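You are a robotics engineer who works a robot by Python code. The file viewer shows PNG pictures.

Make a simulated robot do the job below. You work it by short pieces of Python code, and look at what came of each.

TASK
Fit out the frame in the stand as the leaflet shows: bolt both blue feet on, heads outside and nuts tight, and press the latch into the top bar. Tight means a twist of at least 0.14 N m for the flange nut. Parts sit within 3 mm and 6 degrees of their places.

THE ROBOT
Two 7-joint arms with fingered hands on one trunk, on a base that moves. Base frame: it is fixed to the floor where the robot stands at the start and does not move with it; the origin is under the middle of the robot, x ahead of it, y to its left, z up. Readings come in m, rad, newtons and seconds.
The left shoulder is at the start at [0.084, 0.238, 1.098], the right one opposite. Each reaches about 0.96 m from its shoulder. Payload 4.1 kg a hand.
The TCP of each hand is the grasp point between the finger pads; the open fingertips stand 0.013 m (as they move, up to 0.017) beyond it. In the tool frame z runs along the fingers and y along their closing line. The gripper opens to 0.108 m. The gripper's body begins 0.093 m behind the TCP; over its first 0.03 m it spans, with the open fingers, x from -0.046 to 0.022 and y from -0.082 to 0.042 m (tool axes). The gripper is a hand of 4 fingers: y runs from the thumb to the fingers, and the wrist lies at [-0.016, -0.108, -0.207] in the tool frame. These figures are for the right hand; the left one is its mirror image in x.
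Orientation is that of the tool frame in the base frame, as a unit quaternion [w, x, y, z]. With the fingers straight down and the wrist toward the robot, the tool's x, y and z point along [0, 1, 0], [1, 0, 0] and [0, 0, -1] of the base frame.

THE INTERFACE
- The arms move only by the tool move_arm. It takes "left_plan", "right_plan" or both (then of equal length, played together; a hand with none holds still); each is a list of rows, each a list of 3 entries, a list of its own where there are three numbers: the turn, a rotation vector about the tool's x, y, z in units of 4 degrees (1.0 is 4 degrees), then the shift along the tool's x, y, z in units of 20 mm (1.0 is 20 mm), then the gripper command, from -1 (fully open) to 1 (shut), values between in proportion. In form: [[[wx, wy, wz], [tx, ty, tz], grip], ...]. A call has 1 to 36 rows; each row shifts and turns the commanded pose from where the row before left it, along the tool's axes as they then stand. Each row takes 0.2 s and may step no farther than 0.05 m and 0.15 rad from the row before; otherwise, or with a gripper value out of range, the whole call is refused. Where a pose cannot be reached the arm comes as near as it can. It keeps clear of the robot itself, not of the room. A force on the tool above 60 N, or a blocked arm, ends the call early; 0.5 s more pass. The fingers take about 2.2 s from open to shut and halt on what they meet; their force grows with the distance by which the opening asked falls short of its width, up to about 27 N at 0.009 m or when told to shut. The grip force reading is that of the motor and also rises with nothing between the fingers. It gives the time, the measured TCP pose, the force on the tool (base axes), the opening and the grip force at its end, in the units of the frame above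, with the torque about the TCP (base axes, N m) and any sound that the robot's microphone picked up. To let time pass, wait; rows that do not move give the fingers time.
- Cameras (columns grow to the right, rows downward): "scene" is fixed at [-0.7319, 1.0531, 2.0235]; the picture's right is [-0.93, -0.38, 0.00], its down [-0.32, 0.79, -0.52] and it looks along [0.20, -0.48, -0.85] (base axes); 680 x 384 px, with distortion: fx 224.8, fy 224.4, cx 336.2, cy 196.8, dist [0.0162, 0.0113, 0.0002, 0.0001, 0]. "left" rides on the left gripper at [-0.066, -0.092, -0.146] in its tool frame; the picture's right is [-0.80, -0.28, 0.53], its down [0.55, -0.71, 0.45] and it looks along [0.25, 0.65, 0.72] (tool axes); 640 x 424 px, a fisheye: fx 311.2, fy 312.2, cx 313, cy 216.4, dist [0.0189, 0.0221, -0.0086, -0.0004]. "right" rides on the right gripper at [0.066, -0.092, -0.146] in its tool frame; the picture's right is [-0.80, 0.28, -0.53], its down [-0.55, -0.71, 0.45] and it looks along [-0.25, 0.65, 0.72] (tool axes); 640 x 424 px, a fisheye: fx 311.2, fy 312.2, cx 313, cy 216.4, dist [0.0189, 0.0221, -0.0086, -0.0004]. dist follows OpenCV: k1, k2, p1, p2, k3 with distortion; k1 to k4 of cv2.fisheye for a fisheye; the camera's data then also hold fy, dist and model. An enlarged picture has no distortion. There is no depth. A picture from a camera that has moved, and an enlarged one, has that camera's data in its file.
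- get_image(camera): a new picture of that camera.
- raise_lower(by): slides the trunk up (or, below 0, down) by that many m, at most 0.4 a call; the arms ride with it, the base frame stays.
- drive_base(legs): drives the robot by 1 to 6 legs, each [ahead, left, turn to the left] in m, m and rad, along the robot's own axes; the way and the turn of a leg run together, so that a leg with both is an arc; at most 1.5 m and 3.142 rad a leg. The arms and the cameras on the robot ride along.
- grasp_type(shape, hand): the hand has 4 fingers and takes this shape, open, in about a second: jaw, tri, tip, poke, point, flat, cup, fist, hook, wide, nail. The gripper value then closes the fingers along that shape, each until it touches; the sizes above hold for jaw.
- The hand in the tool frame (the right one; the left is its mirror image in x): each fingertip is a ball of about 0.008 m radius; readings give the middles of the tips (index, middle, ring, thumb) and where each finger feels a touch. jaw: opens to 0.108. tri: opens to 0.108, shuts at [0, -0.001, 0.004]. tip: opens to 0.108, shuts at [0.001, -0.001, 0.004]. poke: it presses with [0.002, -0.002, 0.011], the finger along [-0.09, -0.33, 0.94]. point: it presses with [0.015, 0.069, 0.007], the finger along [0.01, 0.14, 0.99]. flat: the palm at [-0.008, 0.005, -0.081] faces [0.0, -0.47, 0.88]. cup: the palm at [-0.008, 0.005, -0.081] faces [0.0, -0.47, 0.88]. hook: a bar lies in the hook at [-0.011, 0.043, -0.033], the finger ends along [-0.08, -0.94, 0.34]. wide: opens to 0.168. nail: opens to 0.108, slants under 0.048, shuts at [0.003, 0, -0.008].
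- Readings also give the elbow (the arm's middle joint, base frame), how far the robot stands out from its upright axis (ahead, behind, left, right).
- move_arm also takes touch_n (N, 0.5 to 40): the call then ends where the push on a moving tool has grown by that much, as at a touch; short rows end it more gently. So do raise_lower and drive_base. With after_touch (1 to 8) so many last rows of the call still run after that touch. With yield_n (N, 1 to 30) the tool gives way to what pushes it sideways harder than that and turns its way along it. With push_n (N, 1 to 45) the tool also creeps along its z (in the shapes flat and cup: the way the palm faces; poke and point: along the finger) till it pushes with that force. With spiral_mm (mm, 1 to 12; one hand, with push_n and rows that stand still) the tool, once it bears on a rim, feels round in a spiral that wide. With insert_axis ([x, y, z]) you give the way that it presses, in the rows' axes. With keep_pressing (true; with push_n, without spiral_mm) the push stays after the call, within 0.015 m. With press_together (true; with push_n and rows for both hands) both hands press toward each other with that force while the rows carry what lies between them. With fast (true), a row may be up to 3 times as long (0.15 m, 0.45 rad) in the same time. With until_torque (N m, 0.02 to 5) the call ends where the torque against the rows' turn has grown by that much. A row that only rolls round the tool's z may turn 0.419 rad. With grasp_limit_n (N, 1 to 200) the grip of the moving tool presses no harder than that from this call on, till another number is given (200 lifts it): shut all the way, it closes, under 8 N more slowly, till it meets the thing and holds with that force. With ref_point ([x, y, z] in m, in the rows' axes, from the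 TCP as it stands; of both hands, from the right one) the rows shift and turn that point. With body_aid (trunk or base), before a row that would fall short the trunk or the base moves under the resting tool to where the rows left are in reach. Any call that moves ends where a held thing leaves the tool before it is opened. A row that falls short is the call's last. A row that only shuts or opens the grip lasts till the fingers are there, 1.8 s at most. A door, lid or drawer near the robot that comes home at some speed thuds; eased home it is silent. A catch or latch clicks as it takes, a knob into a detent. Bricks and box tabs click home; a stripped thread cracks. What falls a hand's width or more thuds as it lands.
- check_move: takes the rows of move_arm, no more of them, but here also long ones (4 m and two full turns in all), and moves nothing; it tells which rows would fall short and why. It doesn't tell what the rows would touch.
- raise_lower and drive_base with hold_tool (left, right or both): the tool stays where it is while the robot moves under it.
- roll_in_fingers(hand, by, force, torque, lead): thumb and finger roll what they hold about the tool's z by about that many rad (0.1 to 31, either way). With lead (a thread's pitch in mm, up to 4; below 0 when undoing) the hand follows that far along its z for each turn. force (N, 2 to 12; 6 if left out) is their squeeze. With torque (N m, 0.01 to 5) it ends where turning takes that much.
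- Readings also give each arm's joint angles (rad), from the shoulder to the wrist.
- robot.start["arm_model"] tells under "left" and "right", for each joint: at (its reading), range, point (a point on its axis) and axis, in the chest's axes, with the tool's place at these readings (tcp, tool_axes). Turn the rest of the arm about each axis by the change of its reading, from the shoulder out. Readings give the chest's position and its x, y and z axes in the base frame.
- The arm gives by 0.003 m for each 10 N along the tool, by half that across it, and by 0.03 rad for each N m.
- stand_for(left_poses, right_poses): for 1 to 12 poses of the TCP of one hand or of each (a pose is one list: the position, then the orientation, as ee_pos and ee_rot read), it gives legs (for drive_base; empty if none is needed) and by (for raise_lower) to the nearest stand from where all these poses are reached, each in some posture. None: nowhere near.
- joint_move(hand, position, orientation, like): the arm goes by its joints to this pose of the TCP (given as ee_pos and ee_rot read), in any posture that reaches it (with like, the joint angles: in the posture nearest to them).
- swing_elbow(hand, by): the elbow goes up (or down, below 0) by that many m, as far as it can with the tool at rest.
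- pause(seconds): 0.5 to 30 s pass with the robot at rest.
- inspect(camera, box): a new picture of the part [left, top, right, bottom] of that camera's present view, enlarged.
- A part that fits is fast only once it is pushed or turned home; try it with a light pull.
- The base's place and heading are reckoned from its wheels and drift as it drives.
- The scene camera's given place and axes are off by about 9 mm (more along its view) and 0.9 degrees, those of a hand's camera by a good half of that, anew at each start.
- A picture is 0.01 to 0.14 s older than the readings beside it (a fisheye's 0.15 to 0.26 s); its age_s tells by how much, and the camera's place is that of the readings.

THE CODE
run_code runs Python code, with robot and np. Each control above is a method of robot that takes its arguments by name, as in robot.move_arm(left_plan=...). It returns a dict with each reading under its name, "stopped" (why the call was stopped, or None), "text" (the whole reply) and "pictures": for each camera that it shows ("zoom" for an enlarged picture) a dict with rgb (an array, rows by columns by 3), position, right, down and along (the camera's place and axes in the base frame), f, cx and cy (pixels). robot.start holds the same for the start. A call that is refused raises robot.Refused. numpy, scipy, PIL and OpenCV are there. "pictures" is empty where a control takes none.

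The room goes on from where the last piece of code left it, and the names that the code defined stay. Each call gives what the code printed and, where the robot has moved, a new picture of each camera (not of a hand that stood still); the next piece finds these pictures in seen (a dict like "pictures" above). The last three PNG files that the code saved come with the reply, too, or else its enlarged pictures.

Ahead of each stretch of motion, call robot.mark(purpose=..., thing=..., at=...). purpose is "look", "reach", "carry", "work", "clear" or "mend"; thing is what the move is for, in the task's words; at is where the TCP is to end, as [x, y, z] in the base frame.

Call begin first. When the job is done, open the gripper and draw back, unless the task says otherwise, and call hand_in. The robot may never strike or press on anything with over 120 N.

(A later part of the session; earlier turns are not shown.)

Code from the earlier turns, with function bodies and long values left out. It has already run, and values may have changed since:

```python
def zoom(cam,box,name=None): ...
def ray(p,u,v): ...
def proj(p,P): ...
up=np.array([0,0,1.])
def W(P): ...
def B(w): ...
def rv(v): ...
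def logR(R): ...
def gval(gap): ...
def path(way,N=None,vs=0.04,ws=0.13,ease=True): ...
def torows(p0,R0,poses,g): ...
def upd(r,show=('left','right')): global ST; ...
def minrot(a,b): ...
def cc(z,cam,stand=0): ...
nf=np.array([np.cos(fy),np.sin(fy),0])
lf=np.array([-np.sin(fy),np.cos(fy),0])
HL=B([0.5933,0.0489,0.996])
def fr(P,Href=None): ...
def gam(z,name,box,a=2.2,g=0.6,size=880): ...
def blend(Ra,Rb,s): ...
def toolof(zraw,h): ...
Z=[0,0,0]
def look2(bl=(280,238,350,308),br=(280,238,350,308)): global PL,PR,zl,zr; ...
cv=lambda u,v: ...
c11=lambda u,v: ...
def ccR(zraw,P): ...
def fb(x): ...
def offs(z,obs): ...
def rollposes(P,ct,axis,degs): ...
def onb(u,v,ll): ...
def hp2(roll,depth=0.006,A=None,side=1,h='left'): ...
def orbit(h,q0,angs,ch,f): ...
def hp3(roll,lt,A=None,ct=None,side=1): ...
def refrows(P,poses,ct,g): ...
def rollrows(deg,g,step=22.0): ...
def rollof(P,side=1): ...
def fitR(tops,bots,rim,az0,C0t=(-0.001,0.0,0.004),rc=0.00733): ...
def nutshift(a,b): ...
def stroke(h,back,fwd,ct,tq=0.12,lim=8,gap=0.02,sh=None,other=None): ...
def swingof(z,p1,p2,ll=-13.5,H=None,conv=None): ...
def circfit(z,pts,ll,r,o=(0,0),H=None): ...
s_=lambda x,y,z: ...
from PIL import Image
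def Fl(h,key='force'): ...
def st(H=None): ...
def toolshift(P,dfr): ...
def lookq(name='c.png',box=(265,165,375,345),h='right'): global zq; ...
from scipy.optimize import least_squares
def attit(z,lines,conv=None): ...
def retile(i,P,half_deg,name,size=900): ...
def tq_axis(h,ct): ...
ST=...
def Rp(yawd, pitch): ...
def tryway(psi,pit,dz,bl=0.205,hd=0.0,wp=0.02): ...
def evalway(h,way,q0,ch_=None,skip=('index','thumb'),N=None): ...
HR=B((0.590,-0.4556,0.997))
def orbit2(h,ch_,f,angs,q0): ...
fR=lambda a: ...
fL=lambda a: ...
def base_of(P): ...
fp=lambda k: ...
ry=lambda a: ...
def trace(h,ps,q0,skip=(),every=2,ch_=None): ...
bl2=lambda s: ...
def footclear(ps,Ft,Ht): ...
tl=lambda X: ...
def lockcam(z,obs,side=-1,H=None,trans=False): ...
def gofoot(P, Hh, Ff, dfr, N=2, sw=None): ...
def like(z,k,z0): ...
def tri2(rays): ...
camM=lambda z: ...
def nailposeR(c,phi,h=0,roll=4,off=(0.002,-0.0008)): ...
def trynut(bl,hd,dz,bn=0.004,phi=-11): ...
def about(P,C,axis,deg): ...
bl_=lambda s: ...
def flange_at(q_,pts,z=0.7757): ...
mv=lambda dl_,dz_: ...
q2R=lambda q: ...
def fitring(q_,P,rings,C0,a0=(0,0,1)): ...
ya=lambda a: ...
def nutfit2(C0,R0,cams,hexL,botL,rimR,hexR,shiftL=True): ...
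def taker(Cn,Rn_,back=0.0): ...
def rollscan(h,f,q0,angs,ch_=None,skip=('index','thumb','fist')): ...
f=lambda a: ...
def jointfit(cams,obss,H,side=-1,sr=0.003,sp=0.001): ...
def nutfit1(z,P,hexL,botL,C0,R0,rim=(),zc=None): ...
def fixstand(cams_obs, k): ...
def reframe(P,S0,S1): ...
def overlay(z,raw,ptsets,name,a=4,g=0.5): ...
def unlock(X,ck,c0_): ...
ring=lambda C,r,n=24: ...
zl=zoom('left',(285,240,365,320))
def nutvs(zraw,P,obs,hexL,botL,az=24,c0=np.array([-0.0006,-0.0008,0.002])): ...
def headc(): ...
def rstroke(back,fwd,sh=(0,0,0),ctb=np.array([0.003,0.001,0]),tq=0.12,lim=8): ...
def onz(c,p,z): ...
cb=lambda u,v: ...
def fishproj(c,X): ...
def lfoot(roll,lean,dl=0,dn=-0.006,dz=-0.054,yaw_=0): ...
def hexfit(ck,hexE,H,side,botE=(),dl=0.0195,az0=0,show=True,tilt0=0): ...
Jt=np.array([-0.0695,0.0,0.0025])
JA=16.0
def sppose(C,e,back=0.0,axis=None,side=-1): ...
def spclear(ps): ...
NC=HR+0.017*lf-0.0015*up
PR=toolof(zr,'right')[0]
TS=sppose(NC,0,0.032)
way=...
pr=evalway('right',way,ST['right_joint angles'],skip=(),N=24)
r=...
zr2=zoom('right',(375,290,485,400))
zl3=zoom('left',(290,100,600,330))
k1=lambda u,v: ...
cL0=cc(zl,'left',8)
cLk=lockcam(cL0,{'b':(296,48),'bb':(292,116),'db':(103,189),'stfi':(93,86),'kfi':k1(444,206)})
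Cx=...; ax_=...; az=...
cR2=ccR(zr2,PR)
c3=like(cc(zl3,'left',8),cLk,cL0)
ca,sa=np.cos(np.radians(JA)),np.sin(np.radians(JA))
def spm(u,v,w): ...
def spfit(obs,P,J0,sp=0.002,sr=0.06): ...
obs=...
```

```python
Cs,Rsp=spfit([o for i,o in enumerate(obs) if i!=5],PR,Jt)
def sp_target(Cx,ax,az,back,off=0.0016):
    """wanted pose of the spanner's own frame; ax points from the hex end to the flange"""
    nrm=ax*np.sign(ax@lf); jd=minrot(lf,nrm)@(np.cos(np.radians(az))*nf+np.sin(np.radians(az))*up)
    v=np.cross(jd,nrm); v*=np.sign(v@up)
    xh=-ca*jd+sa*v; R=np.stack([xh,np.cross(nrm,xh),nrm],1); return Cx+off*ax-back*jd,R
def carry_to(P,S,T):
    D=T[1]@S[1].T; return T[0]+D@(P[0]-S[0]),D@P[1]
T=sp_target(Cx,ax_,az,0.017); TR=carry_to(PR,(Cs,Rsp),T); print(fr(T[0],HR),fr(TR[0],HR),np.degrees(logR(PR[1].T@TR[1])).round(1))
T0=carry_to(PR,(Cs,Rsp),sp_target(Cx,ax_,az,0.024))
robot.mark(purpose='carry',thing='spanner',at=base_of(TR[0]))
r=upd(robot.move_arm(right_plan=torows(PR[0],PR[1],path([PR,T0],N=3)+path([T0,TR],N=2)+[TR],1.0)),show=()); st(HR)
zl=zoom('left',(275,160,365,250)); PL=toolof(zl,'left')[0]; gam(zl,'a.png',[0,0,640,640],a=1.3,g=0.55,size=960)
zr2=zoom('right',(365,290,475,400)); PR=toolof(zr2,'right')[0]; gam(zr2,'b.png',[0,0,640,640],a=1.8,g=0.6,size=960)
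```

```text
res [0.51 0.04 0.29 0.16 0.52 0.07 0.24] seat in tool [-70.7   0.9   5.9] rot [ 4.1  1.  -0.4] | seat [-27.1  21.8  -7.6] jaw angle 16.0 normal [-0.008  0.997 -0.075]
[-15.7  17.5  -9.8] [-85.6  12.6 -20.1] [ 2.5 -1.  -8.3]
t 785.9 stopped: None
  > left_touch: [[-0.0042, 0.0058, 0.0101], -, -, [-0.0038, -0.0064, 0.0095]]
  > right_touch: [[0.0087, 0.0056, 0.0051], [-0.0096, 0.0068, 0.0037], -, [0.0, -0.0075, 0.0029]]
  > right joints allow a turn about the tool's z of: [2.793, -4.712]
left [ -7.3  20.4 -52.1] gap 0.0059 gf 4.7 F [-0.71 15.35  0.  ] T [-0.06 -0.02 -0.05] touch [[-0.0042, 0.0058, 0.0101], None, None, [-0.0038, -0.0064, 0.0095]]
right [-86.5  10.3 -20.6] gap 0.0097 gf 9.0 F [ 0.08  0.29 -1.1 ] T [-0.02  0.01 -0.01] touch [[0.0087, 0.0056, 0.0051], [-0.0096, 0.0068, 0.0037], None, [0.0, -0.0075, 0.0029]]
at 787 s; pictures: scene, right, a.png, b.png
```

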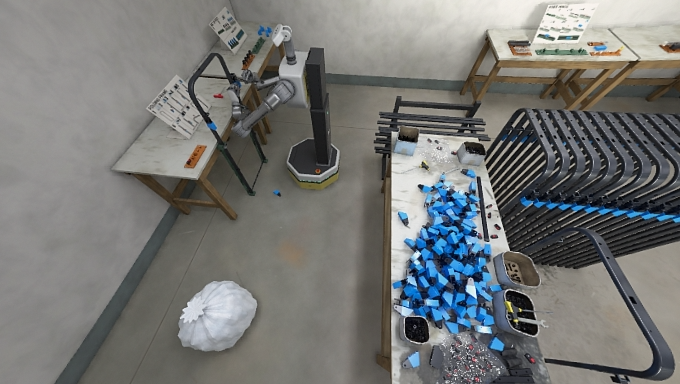

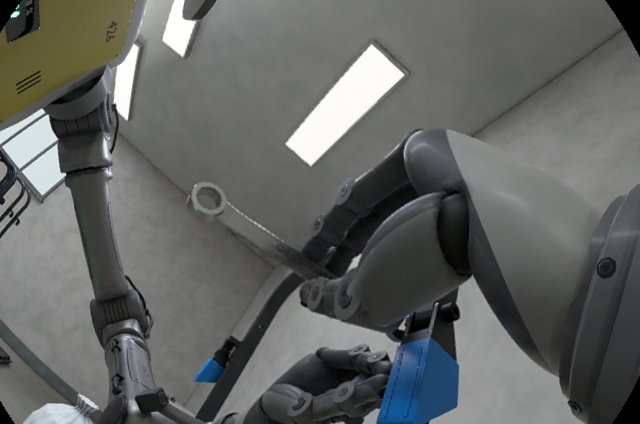

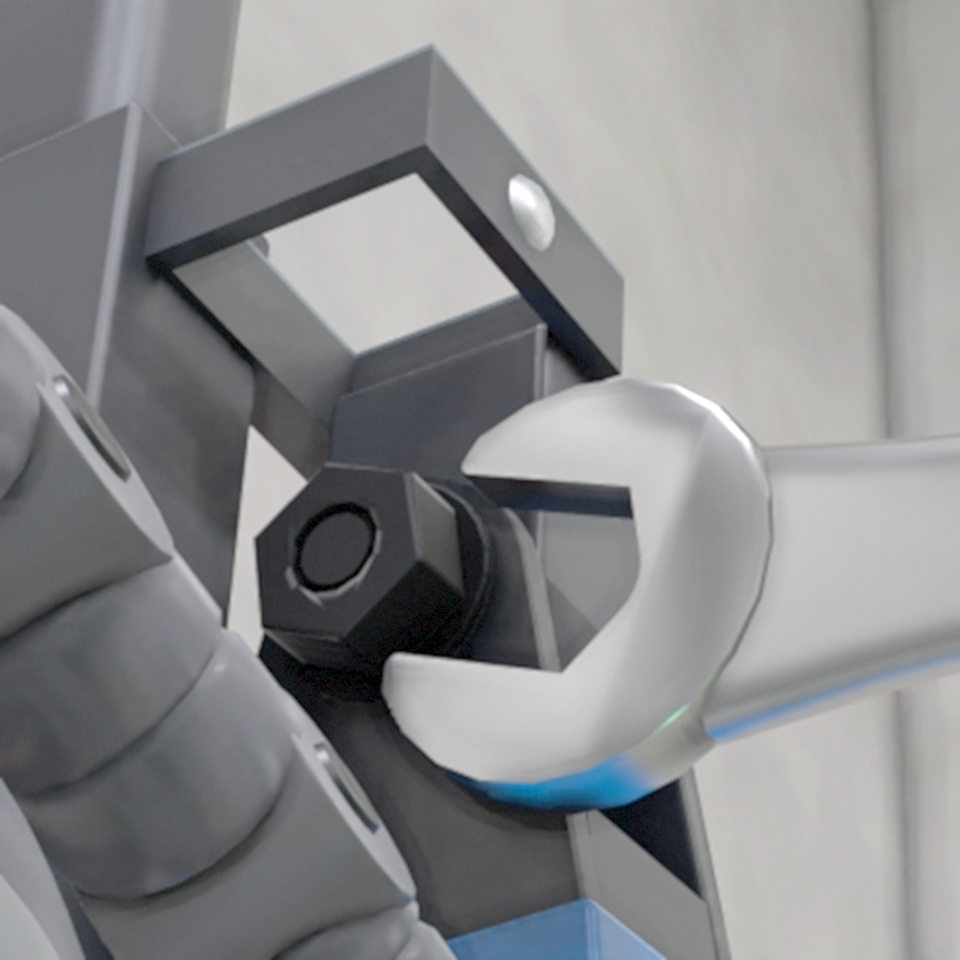

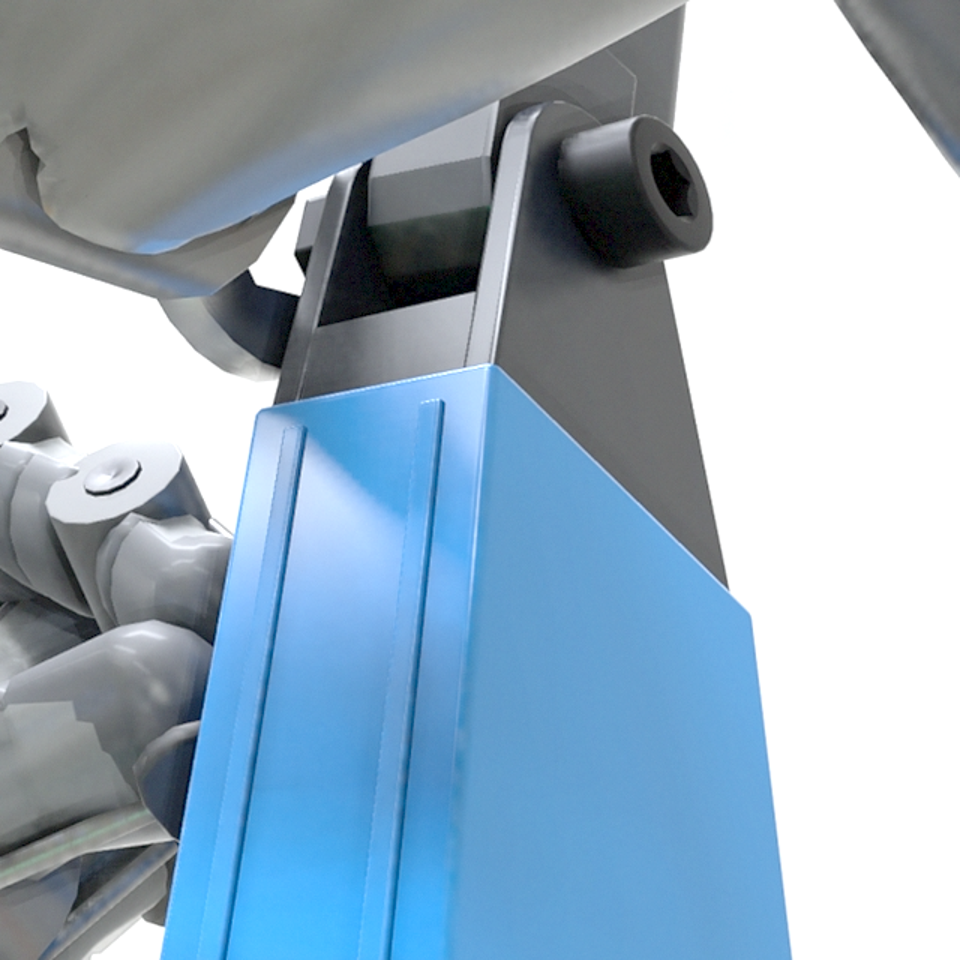

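```python
cL0=cc(zl,'left',8); cLk=lockcam(cL0,{'b':(433,45),'bb':(426,144),'db':(145,256),'stfi':(131,102),'kfi':(541,325)})
Cx,ax_,az=hexfit(cLk,[(326,462),(411,473),(418,558),(340,640),(264,628),(255,540)],HR,-1,botE=[(456,508),(463,593)],tilt0=-7)
cR2=ccR(zr2,PR); J1=np.array([-0.0707,0.0009,0.0059])
obs=[(cLk,(463,472),spm(10.2,7,3)),(cLk,(630,487),spm(-3.75,6.65,3)),(cLk,(563,673),spm(-3.75,-6.65,3)),(cLk,(393,654),spm(10.2,-7,3)),(cLk,(498,505),spm(10.2,7,-3))]
Cs,Rsp=spfit(obs,PR,J1,sp=0.001); print(fr(PR[0],HR))
T=sp_target(Cx,ax_,az,0.0); print('seat wanted',fr(T[0],HR),'in jaw axes',np.array([(T[0]-Cs)@(Rsp@spm(*v))*1e3 for v in ((1000,0,0),(0,1000,0),(0,0,1000))]).round(1),'turn',np.degrees(logR(Rsp.T@T[1])).round(1))
for nm,a,b in (('blue in',(588,899),(258,410)),('nut1',(411,473),(305,201)),('nut2',(418,558),(294,254))):
    X,e=tri2([ray(cLk,*cv(*a)),ray(cR2,*cv(*b))]); print(nm,fr(X,HR),e)
# outer rim of the jaw as the right camera should see it
pts=[Cs+Rsp@spm(14.3*np.cos(a)-1.5,14.3*np.sin(a),w) for a in np.radians(np.arange(-150,-40,10)) for w in (-3,3)]
overlay(cR2,zr2,[(pts,(255,0,0)),([Cx+0.00742*(minrot(-lf,ax_)@(np.cos(np.radians(az+60*k))*nf+np.sin(np.radians(az+60*k))*up)) for k in range(6)],(0,255,0))],'b.png',a=1.8,g=0.6)
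overlay(cLk,zl,[([Cs+Rsp@spm(14.3*np.cos(a)-1.5,14.3*np.sin(a),w) for a in np.radians(np.arange(-180,180,10)) for w in (3,)],(255,0,0))],'a.png',a=1.3,g=0.55)
```

```text
res [0.19 0.26 0.43 0.43 0.47] rot [-0.09 -0.13 -0.23] shift [-1.2  1.   1.2]
hex end [-0.  19.5 -2.7] tilt about n -5.7, about up -1.0, corner at 24.8 res 1.6
res [0.35 0.01 0.08 0.22 0.51] seat in tool [-71.    1.1   6. ] rot [3.7 2.2 0.7] | seat [-16.9  16.1 -10.1] jaw angle 23.1 normal [-0.006  0.993 -0.114]
[-87.1  10.7 -20.9]
seat wanted [-0.1 17.9 -2.5] in jaw axes [18.6  0.5  0.6] turn [-0.6 -1.9 -1.4]
blue in [-15.2  10.  -29.4] [np.float64(0.12), np.float64(0.12)]
nut1 [-6.4 20.2  1.3] [np.float64(0.15), np.float64(0.15)]
nut2 [-6.9 19.5 -5.7] [np.float64(0.09), np.float64(0.09)]
at 787 s; pictures: b.png, a.png
```

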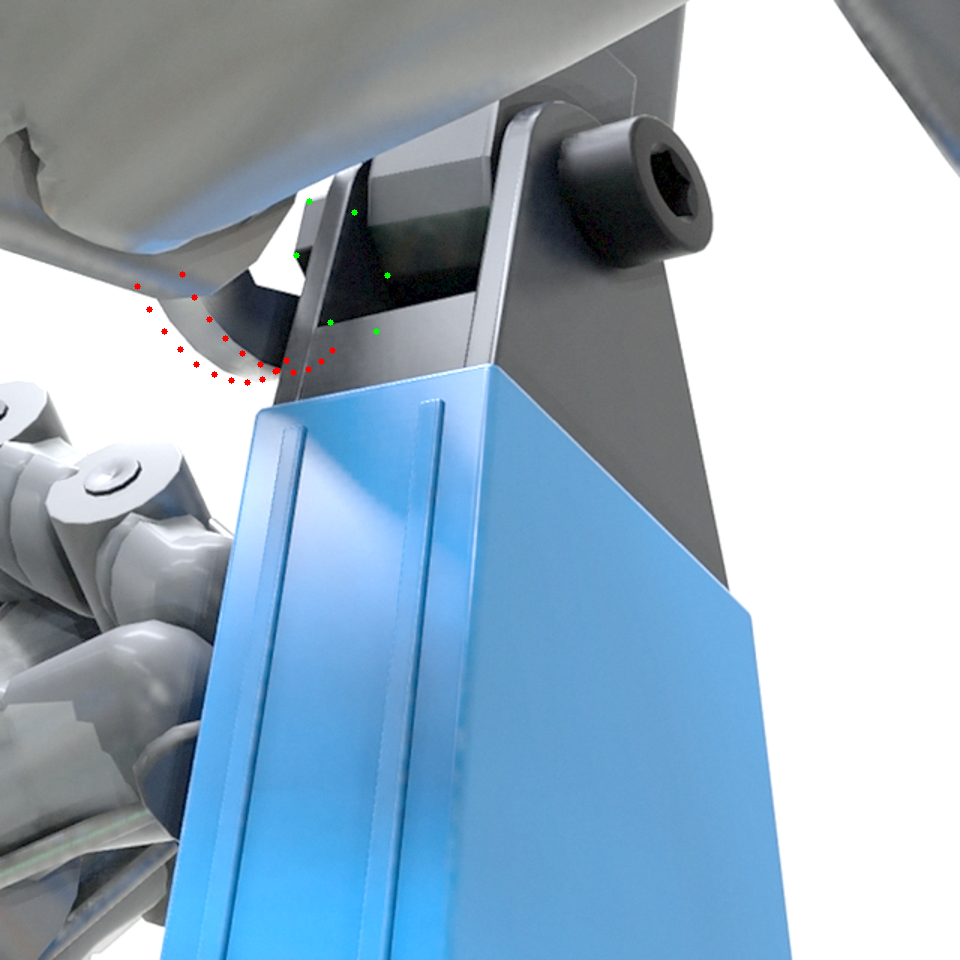

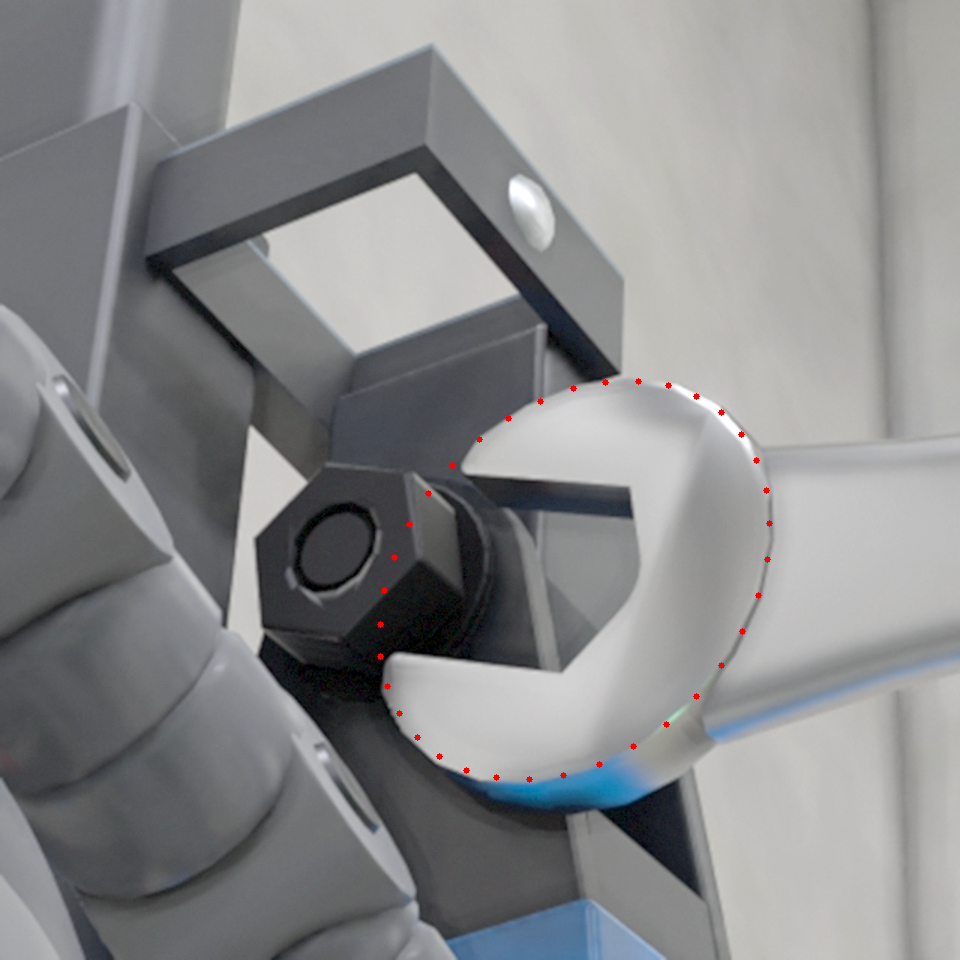

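```python
jd=Rsp@spm(1000,0,0); Cs2=Cs-0.0007*Rsp[:,2]+0.0004*(Rsp@spm(0,1000,0))+0.0003*jd
Rw=Rsp@rv(np.radians([0,0,-1.3]))
tg=lambda b:carry_to(PR,(Cs2,Rsp),(T[0]-b*jd,Rw))
poses=[tg(0.0165),tg(0.0145),tg(0.012),tg(0.009),tg(0.006),tg(0.003),tg(0.0005),tg(-0.001)]
robot.mark(purpose='work',thing='flange nut',at=base_of(poses[-1][0]))
r=upd(robot.move_arm(right_plan=torows(PR[0],PR[1],poses,1.0),touch_n=3.0),show=()); st(HR)
def lookS(bl=(275,160,365,250),br=(365,290,475,400)):
    global zl,PL,zr2,PR
    zl=zoom('left',bl); PL=toolof(zl,'left')[0]; gam(zl,'a.png',[0,0,640,640],a=1.3,g=0.55,size=960)
    zr2=zoom('right',br); PR=toolof(zr2,'right')[0]; gam(zr2,'b.png',[0,0,640,640],a=2.2,g=0.55,size=960)
lookS()
```

```text
t 788.7 stopped: stopped in row 5 (right hand): the force on the tool changed by as much as was asked; the commanded pose now lies on the row's line, as far along as the tool got
  > left_touch: [[-0.0038, 0.0051, 0.0089], -, -, [-0.0043, -0.0071, 0.0085]]
  > right_touch: [[0.0088, 0.0055, 0.0042], [-0.0094, 0.0057, 0.0042], -, [0.0004, -0.0072, 0.0027]]
  > right joints allow a turn about the tool's z of: [4.538, -4.712]
  > stopped in row 5 (right hand): the force on the tool changed by as much as was asked; the commanded pose now lies on the row's line, as far along as the tool got
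left [ -7.   20.4 -52.1] gap 0.006 gf 5.2 F [ 1.   14.77 -0.1 ] T [-0.04 -0.02 -0.03] touch [[-0.0038, 0.0051, 0.0089], None, None, [-0.0043, -0.0071, 0.0085]]
right [-79.1  13.1 -21.7] gap 0.0097 gf 8.7 F [-0.18  0.47 -1.2 ] T [ 0.   -0.03  0.01] touch [[0.0088, 0.0055, 0.0042], [-0.0094, 0.0057, 0.0042], None, [0.0004, -0.0072, 0.0027]]
at 790 s; pictures: scene, right, a.png, b.png
```

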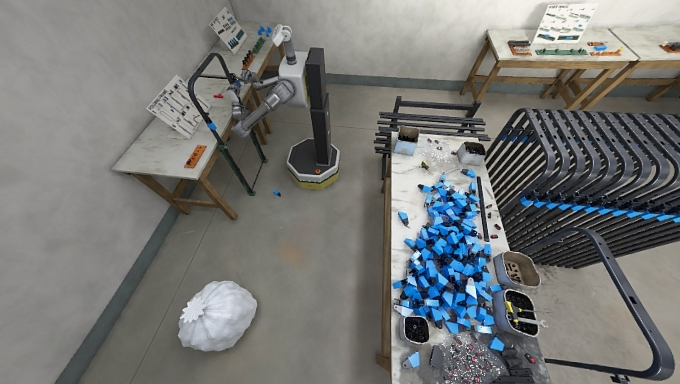

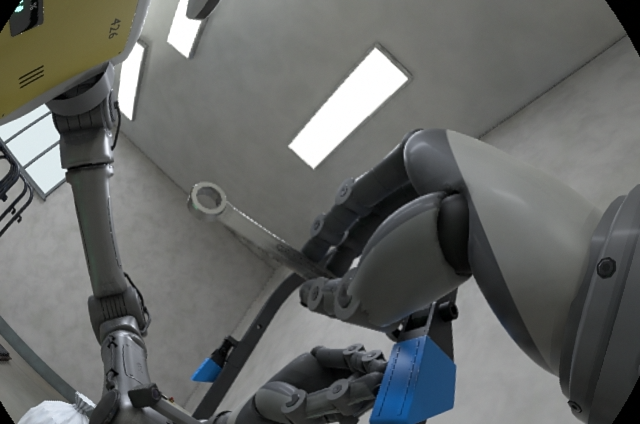

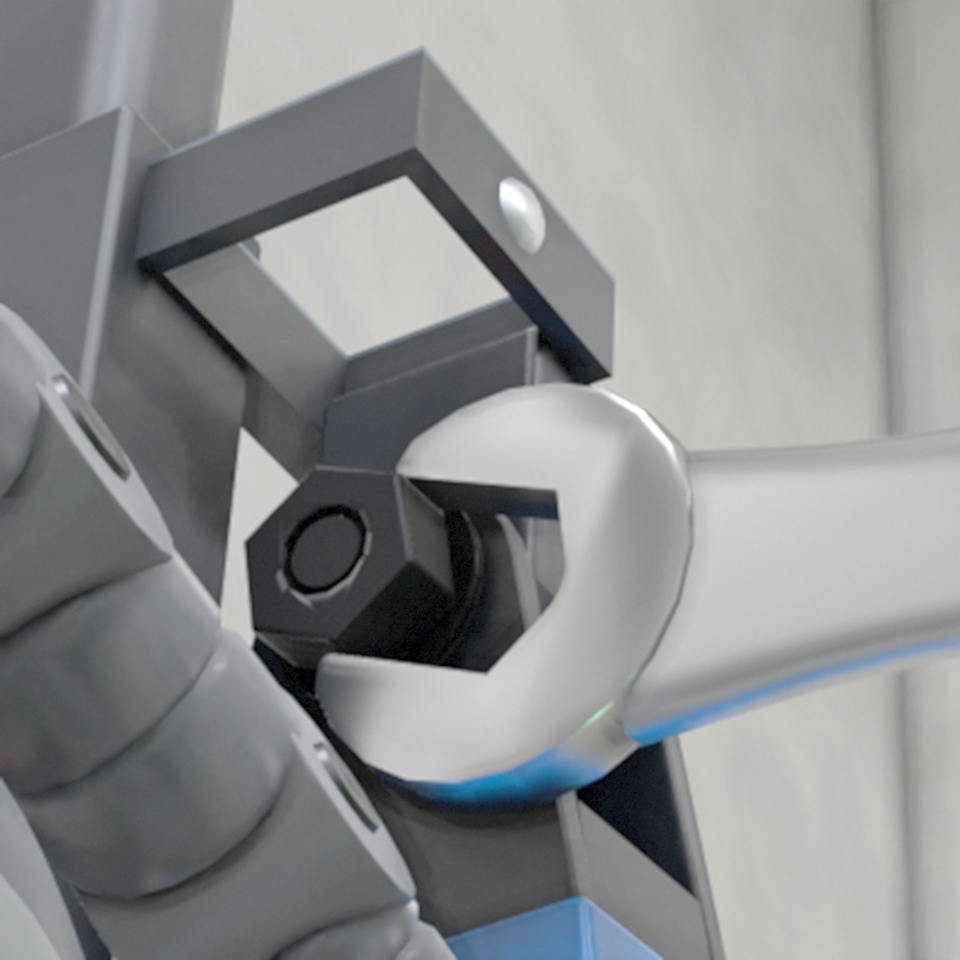

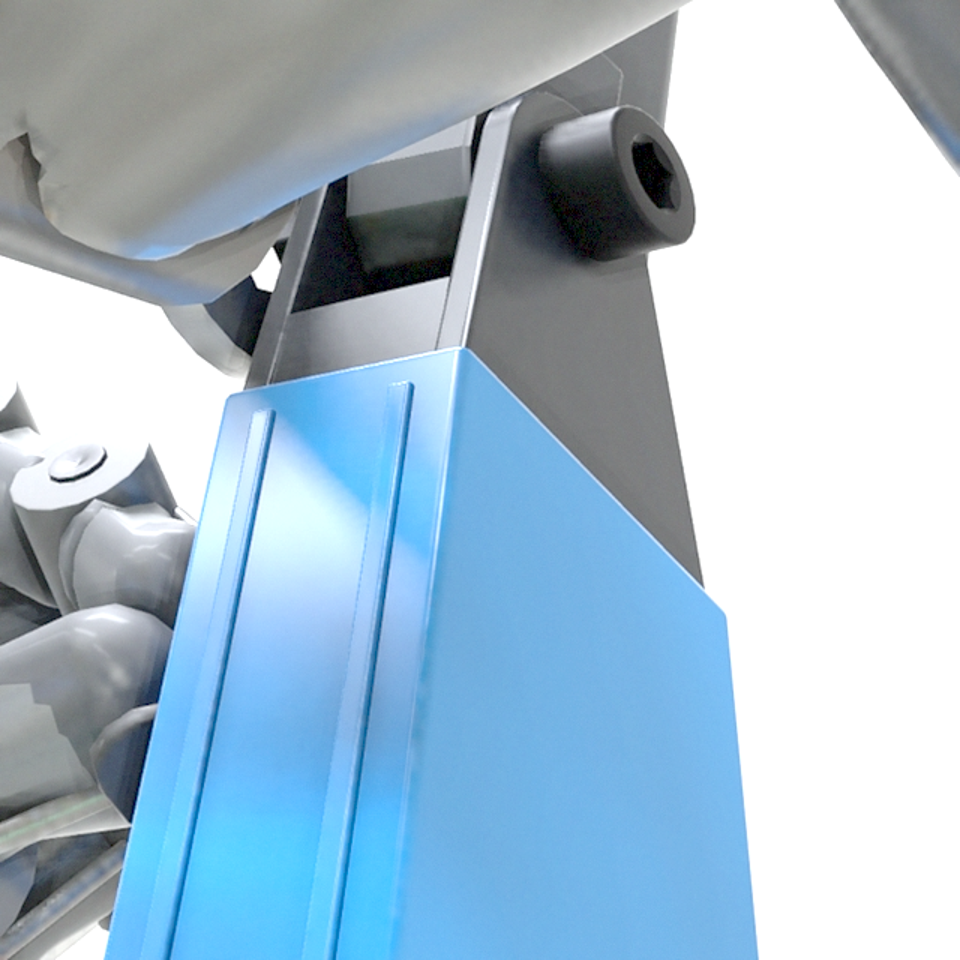

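```python
ju=spm(1000,0,0); jv=spm(0,1000,0); jw=np.array([0,0,1.])
rows=[[Z,s_(*(1.0*jv)),1.0],[Z,Z,1.0]]+[[Z,s_(*(2.5*ju)),1.0]]*6
r=upd(robot.move_arm(right_plan=rows,touch_n=4.0),show=()); st(HR); lookS()
```

```text
t 794.5 stopped: stopped in row 5 (right hand): the force on the tool changed by as much as was asked; the commanded pose now lies on the row's line, as far along as the tool got
  > left_touch: [[-0.0049, 0.0063, 0.0096], -, -, [-0.0039, -0.0095, 0.011]]
  > right_touch: [[0.0107, 0.0068, 0.0038], [-0.0093, 0.0058, 0.004], -, [-0.0004, -0.0071, 0.0029]]
  > right joints allow a turn about the tool's z of: [4.538, -4.712]
  > stopped in row 5 (right hand): the force on the tool changed by as much as was asked; the commanded pose now lies on the row's line, as far along as the tool got
left [ -7.2  20.7 -52.2] gap 0.0048 gf 1.5 F [-0.45 15.18 -0.6 ] T [-0.04 -0.04 -0.03] touch [[-0.0049, 0.0063, 0.0096], None, None, [-0.0039, -0.0095, 0.011]]
right [-78.8  12.3 -18.3] gap 0.0092 gf 9.5 F [-1.56 -0.4  -1.3 ] T [ 0.    0.   -0.03] touch [[0.0107, 0.0068, 0.0038], [-0.0093, 0.0058, 0.004], None, [-0.0004, -0.0071, 0.0029]]
at 796 s; pictures: scene, a.png, b.png
```

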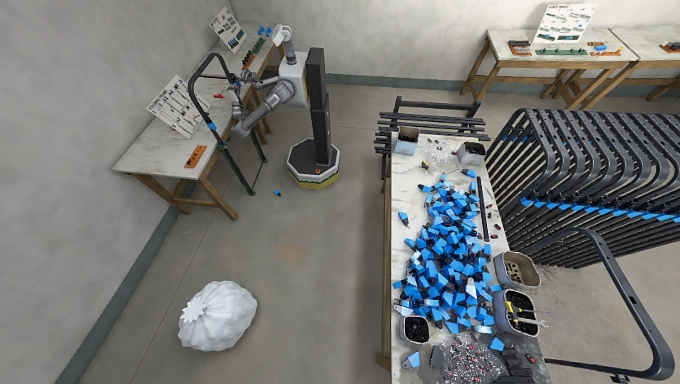

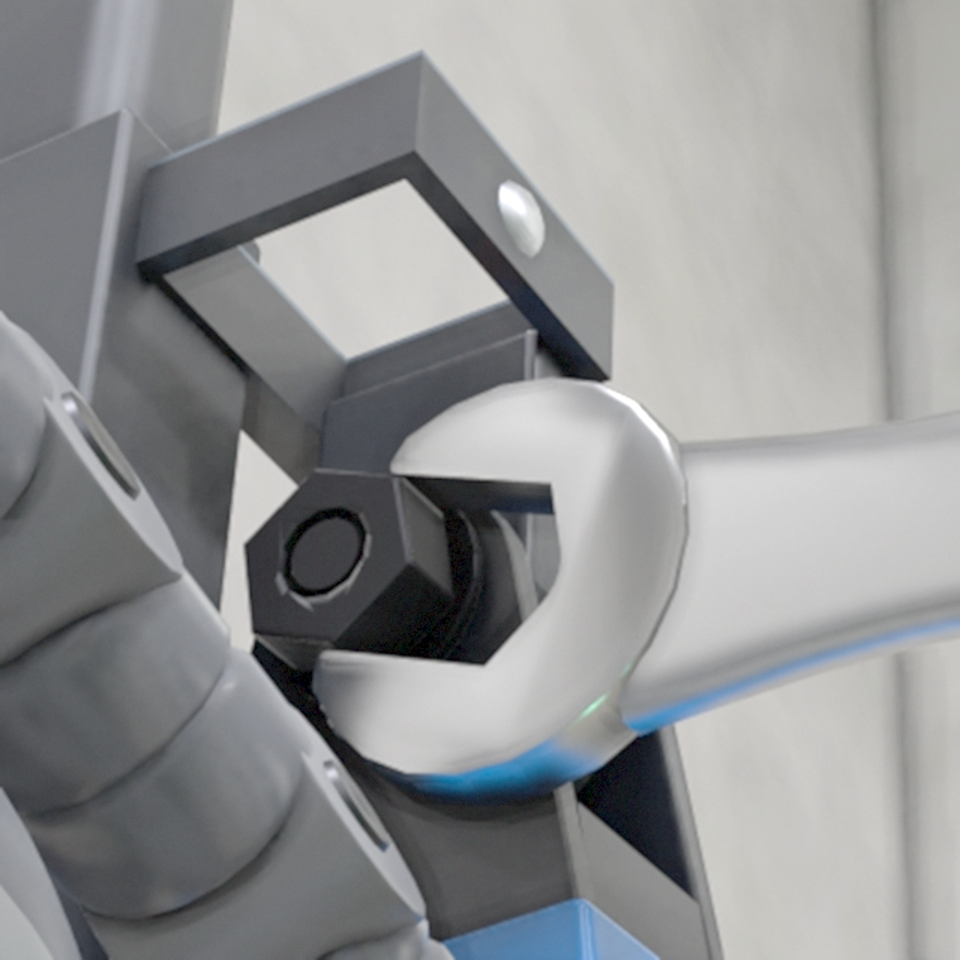

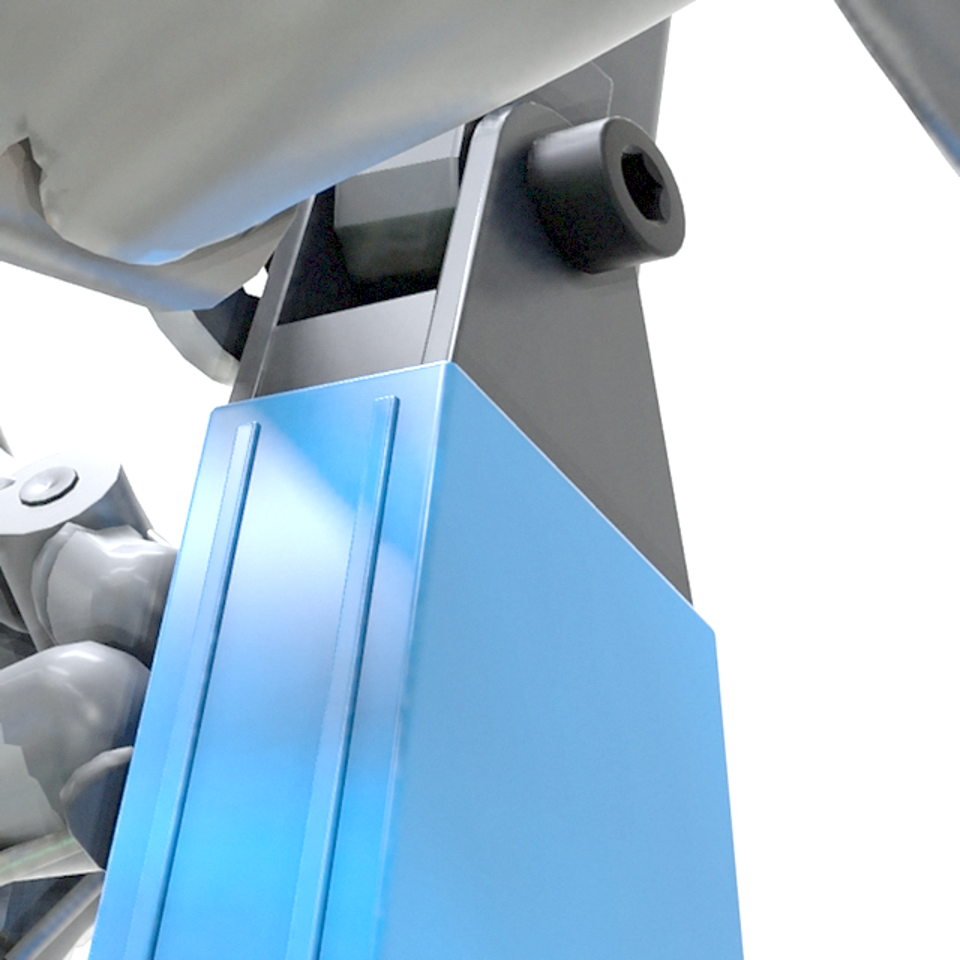

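```python
zr3=zoom('right',(372,305,412,345)); gam(zr3,'c.png',[0,0,640,640],a=3,g=0.5,size=960)
zl4=zoom('left',(295,190,345,240)); gam(zl4,'a.png',[0,0,640,640],a=3,g=0.5,size=960)
```

```text
at 799 s; pictures: c.png, a.png
```

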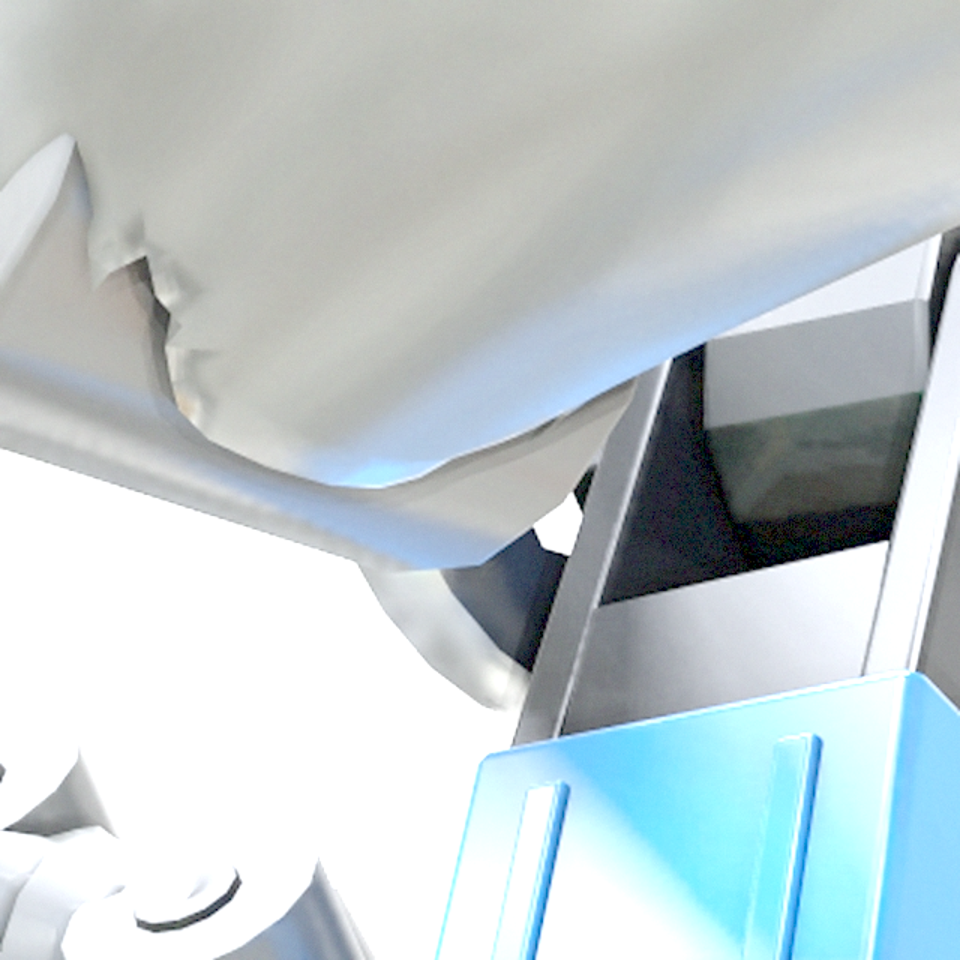

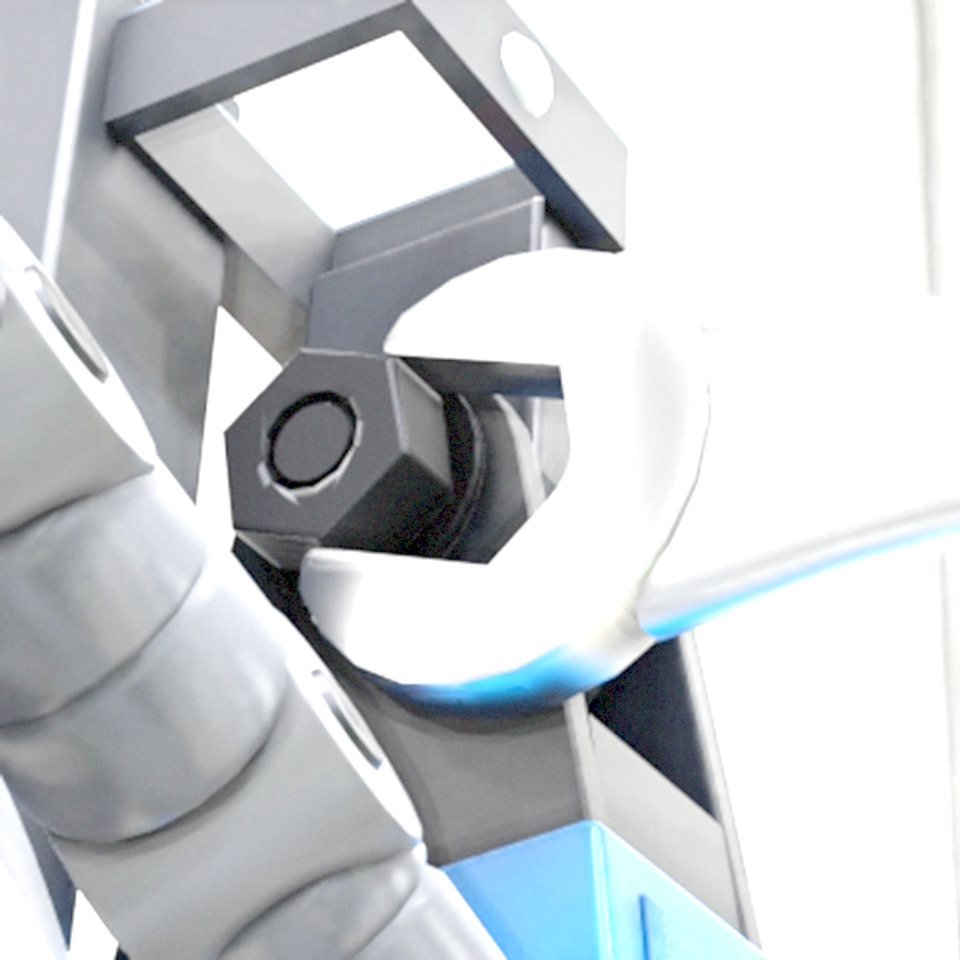

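```python
cL0=cc(zl4,'left',8); cLk=lockcam(cL0,{'bb':(409,1),'db':(106,124),'kfi':(538,197)})
Cx,ax_,az=hexfit(cLk,[(302,349),(386,357),(404,453),(318,540),(234,530),(224,435)],HR,-1,botE=[(441,398),(452,488)],tilt0=-7)
cR3=ccR(zr3,PR); nrm=-ax_; Rn=minrot(lf,nrm)
cor=lambda k,h=0:Cx+h*ax_+0.00742*(Rn@(np.cos(np.radians(az+60*k))*nf+np.sin(np.radians(az+60*k))*up))
pp=(proj(cR3,[cor(3)])+0.5)*1.5-0.5; print('nut corner in right',pp,'seen (573,492)'); off=pp[0]-np.array([573,492])
ju_=Rn@(np.cos(np.radians(az))*nf+np.sin(np.radians(az))*up); jv_=np.cross(ju_,nrm); jv_*=np.sign(jv_@up)
o,d=ray(cLk,*cv(486,563))
for dl in (-1,0,1,2,3):
    X=o+d*((Cx+dl*1e-3*nrm-o)@nrm)/(d@nrm); o2,d2=ray(cLk,*cv(387,353)); Y=o2+d2*((Cx+dl*1e-3*nrm-o2)@nrm)/(d2@nrm);o2,d2=ray(cLk,*cv(313,548)); Y2=o2+d2*((Cx+dl*1e-3*nrm-o2)@nrm)/(d2@nrm)
    print(dl,'th3 far in right',((proj(cR3,[X-0.0049*nrm])+0.5)*1.5-0.5-off).round(),'tipA u,v',round((Y-Cx)@ju_*1e3,1),round((Y-Cx)@jv_*1e3,1),'tipB',round((Y2-Cx)@ju_*1e3,1),round((Y2-Cx)@jv_*1e3,1),'th3',round((X-Cx)@ju_*1e3,1),round((X-Cx)@jv_*1e3,1))
```

```text
res [0.06 0.33 0.36] rot [-0.05 -0.08 -0.09] shift [-2.1  1.4 -0.4]
hex end [ 0.1 19.6 -2.7] tilt about n -6.2, about up -0.9, corner at 23.9 res 2.0
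nut corner in right [[558.8086 465.8637]] seen (573,492)
-1 th3 far in right [[562. 553.]] tipA u,v -2.3 7.1 tipB -2.3 -6.6 th3 -16.0 -6.2
0 th3 far in right [[539. 561.]] tipA u,v -3.3 6.7 tipB -3.2 -7.0 th3 -16.8 -6.6
1 th3 far in right [[515. 569.]] tipA u,v -4.2 6.2 tipB -4.2 -7.4 th3 -17.6 -7.0
2 th3 far in right [[492. 577.]] tipA u,v -5.1 5.7 tipB -5.1 -7.7 th3 -18.4 -7.3
3 th3 far in right [[469. 585.]] tipA u,v -6.0 5.3 tipB -6.0 -8.1 th3 -19.3 -7.7
at 799 s; pictures: none, as the robot has not moved
```

```python
r=upd(robot.move_arm(right_plan=[[Z,s_(*(0.8*jw-0.5*ju)),1.0]],grasp_limit_n=13),show=())
r=upd(robot.move_arm(right_plan=[[Z,Z,1.0]]*6,push_n=8,spiral_mm=1.5,insert_axis=[float(x) for x in ju]),show=()); st(HR); lookS()
```

```text
t 803.3 stopped: None
  > left_touch: [[-0.0052, 0.0063, 0.0111], -, -, [-0.0035, -0.009, 0.0104]]
  > right_touch: [[0.0102, 0.0072, 0.0039], [-0.0087, 0.0051, 0.004], -, [0.0001, -0.0065, 0.0032]]
  > right joints allow a turn about the tool's z of: [4.538, -4.712]
t 820.7 stopped: None
  > left_touch: [[-0.005, 0.0052, 0.0104], -, -, [-0.0036, -0.0086, 0.0089]]
  > right_touch: [[0.0094, 0.0069, 0.0039], [-0.0086, 0.0056, 0.004], -, [-0.0008, -0.0079, 0.003]]
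  > right joints allow a turn about the tool's z of: [4.538, -4.887]
  > the right tool went since the first touch: [-0.0007, 0.0061, 0.0091]
left [ -7.5  20.5 -52.5] gap 0.0033 gf 1.4 F [ 1.27 15.74 -0.6 ] T [ 0.01  0.02 -0.09] touch [[-0.005, 0.0052, 0.0104], None, None, [-0.0036, -0.0086, 0.0089]]
right [-77.4  17.9  -8. ] gap 0.0082 gf 13.0 F [-6.73  0.42 -2.  ] T [-0.    0.09  0.  ] touch [[0.0094, 0.0069, 0.0039], [-0.0086, 0.0056, 0.004], None, [-0.0008, -0.0079, 0.003]]
at 822 s; pictures: scene, right, a.png, b.png
```

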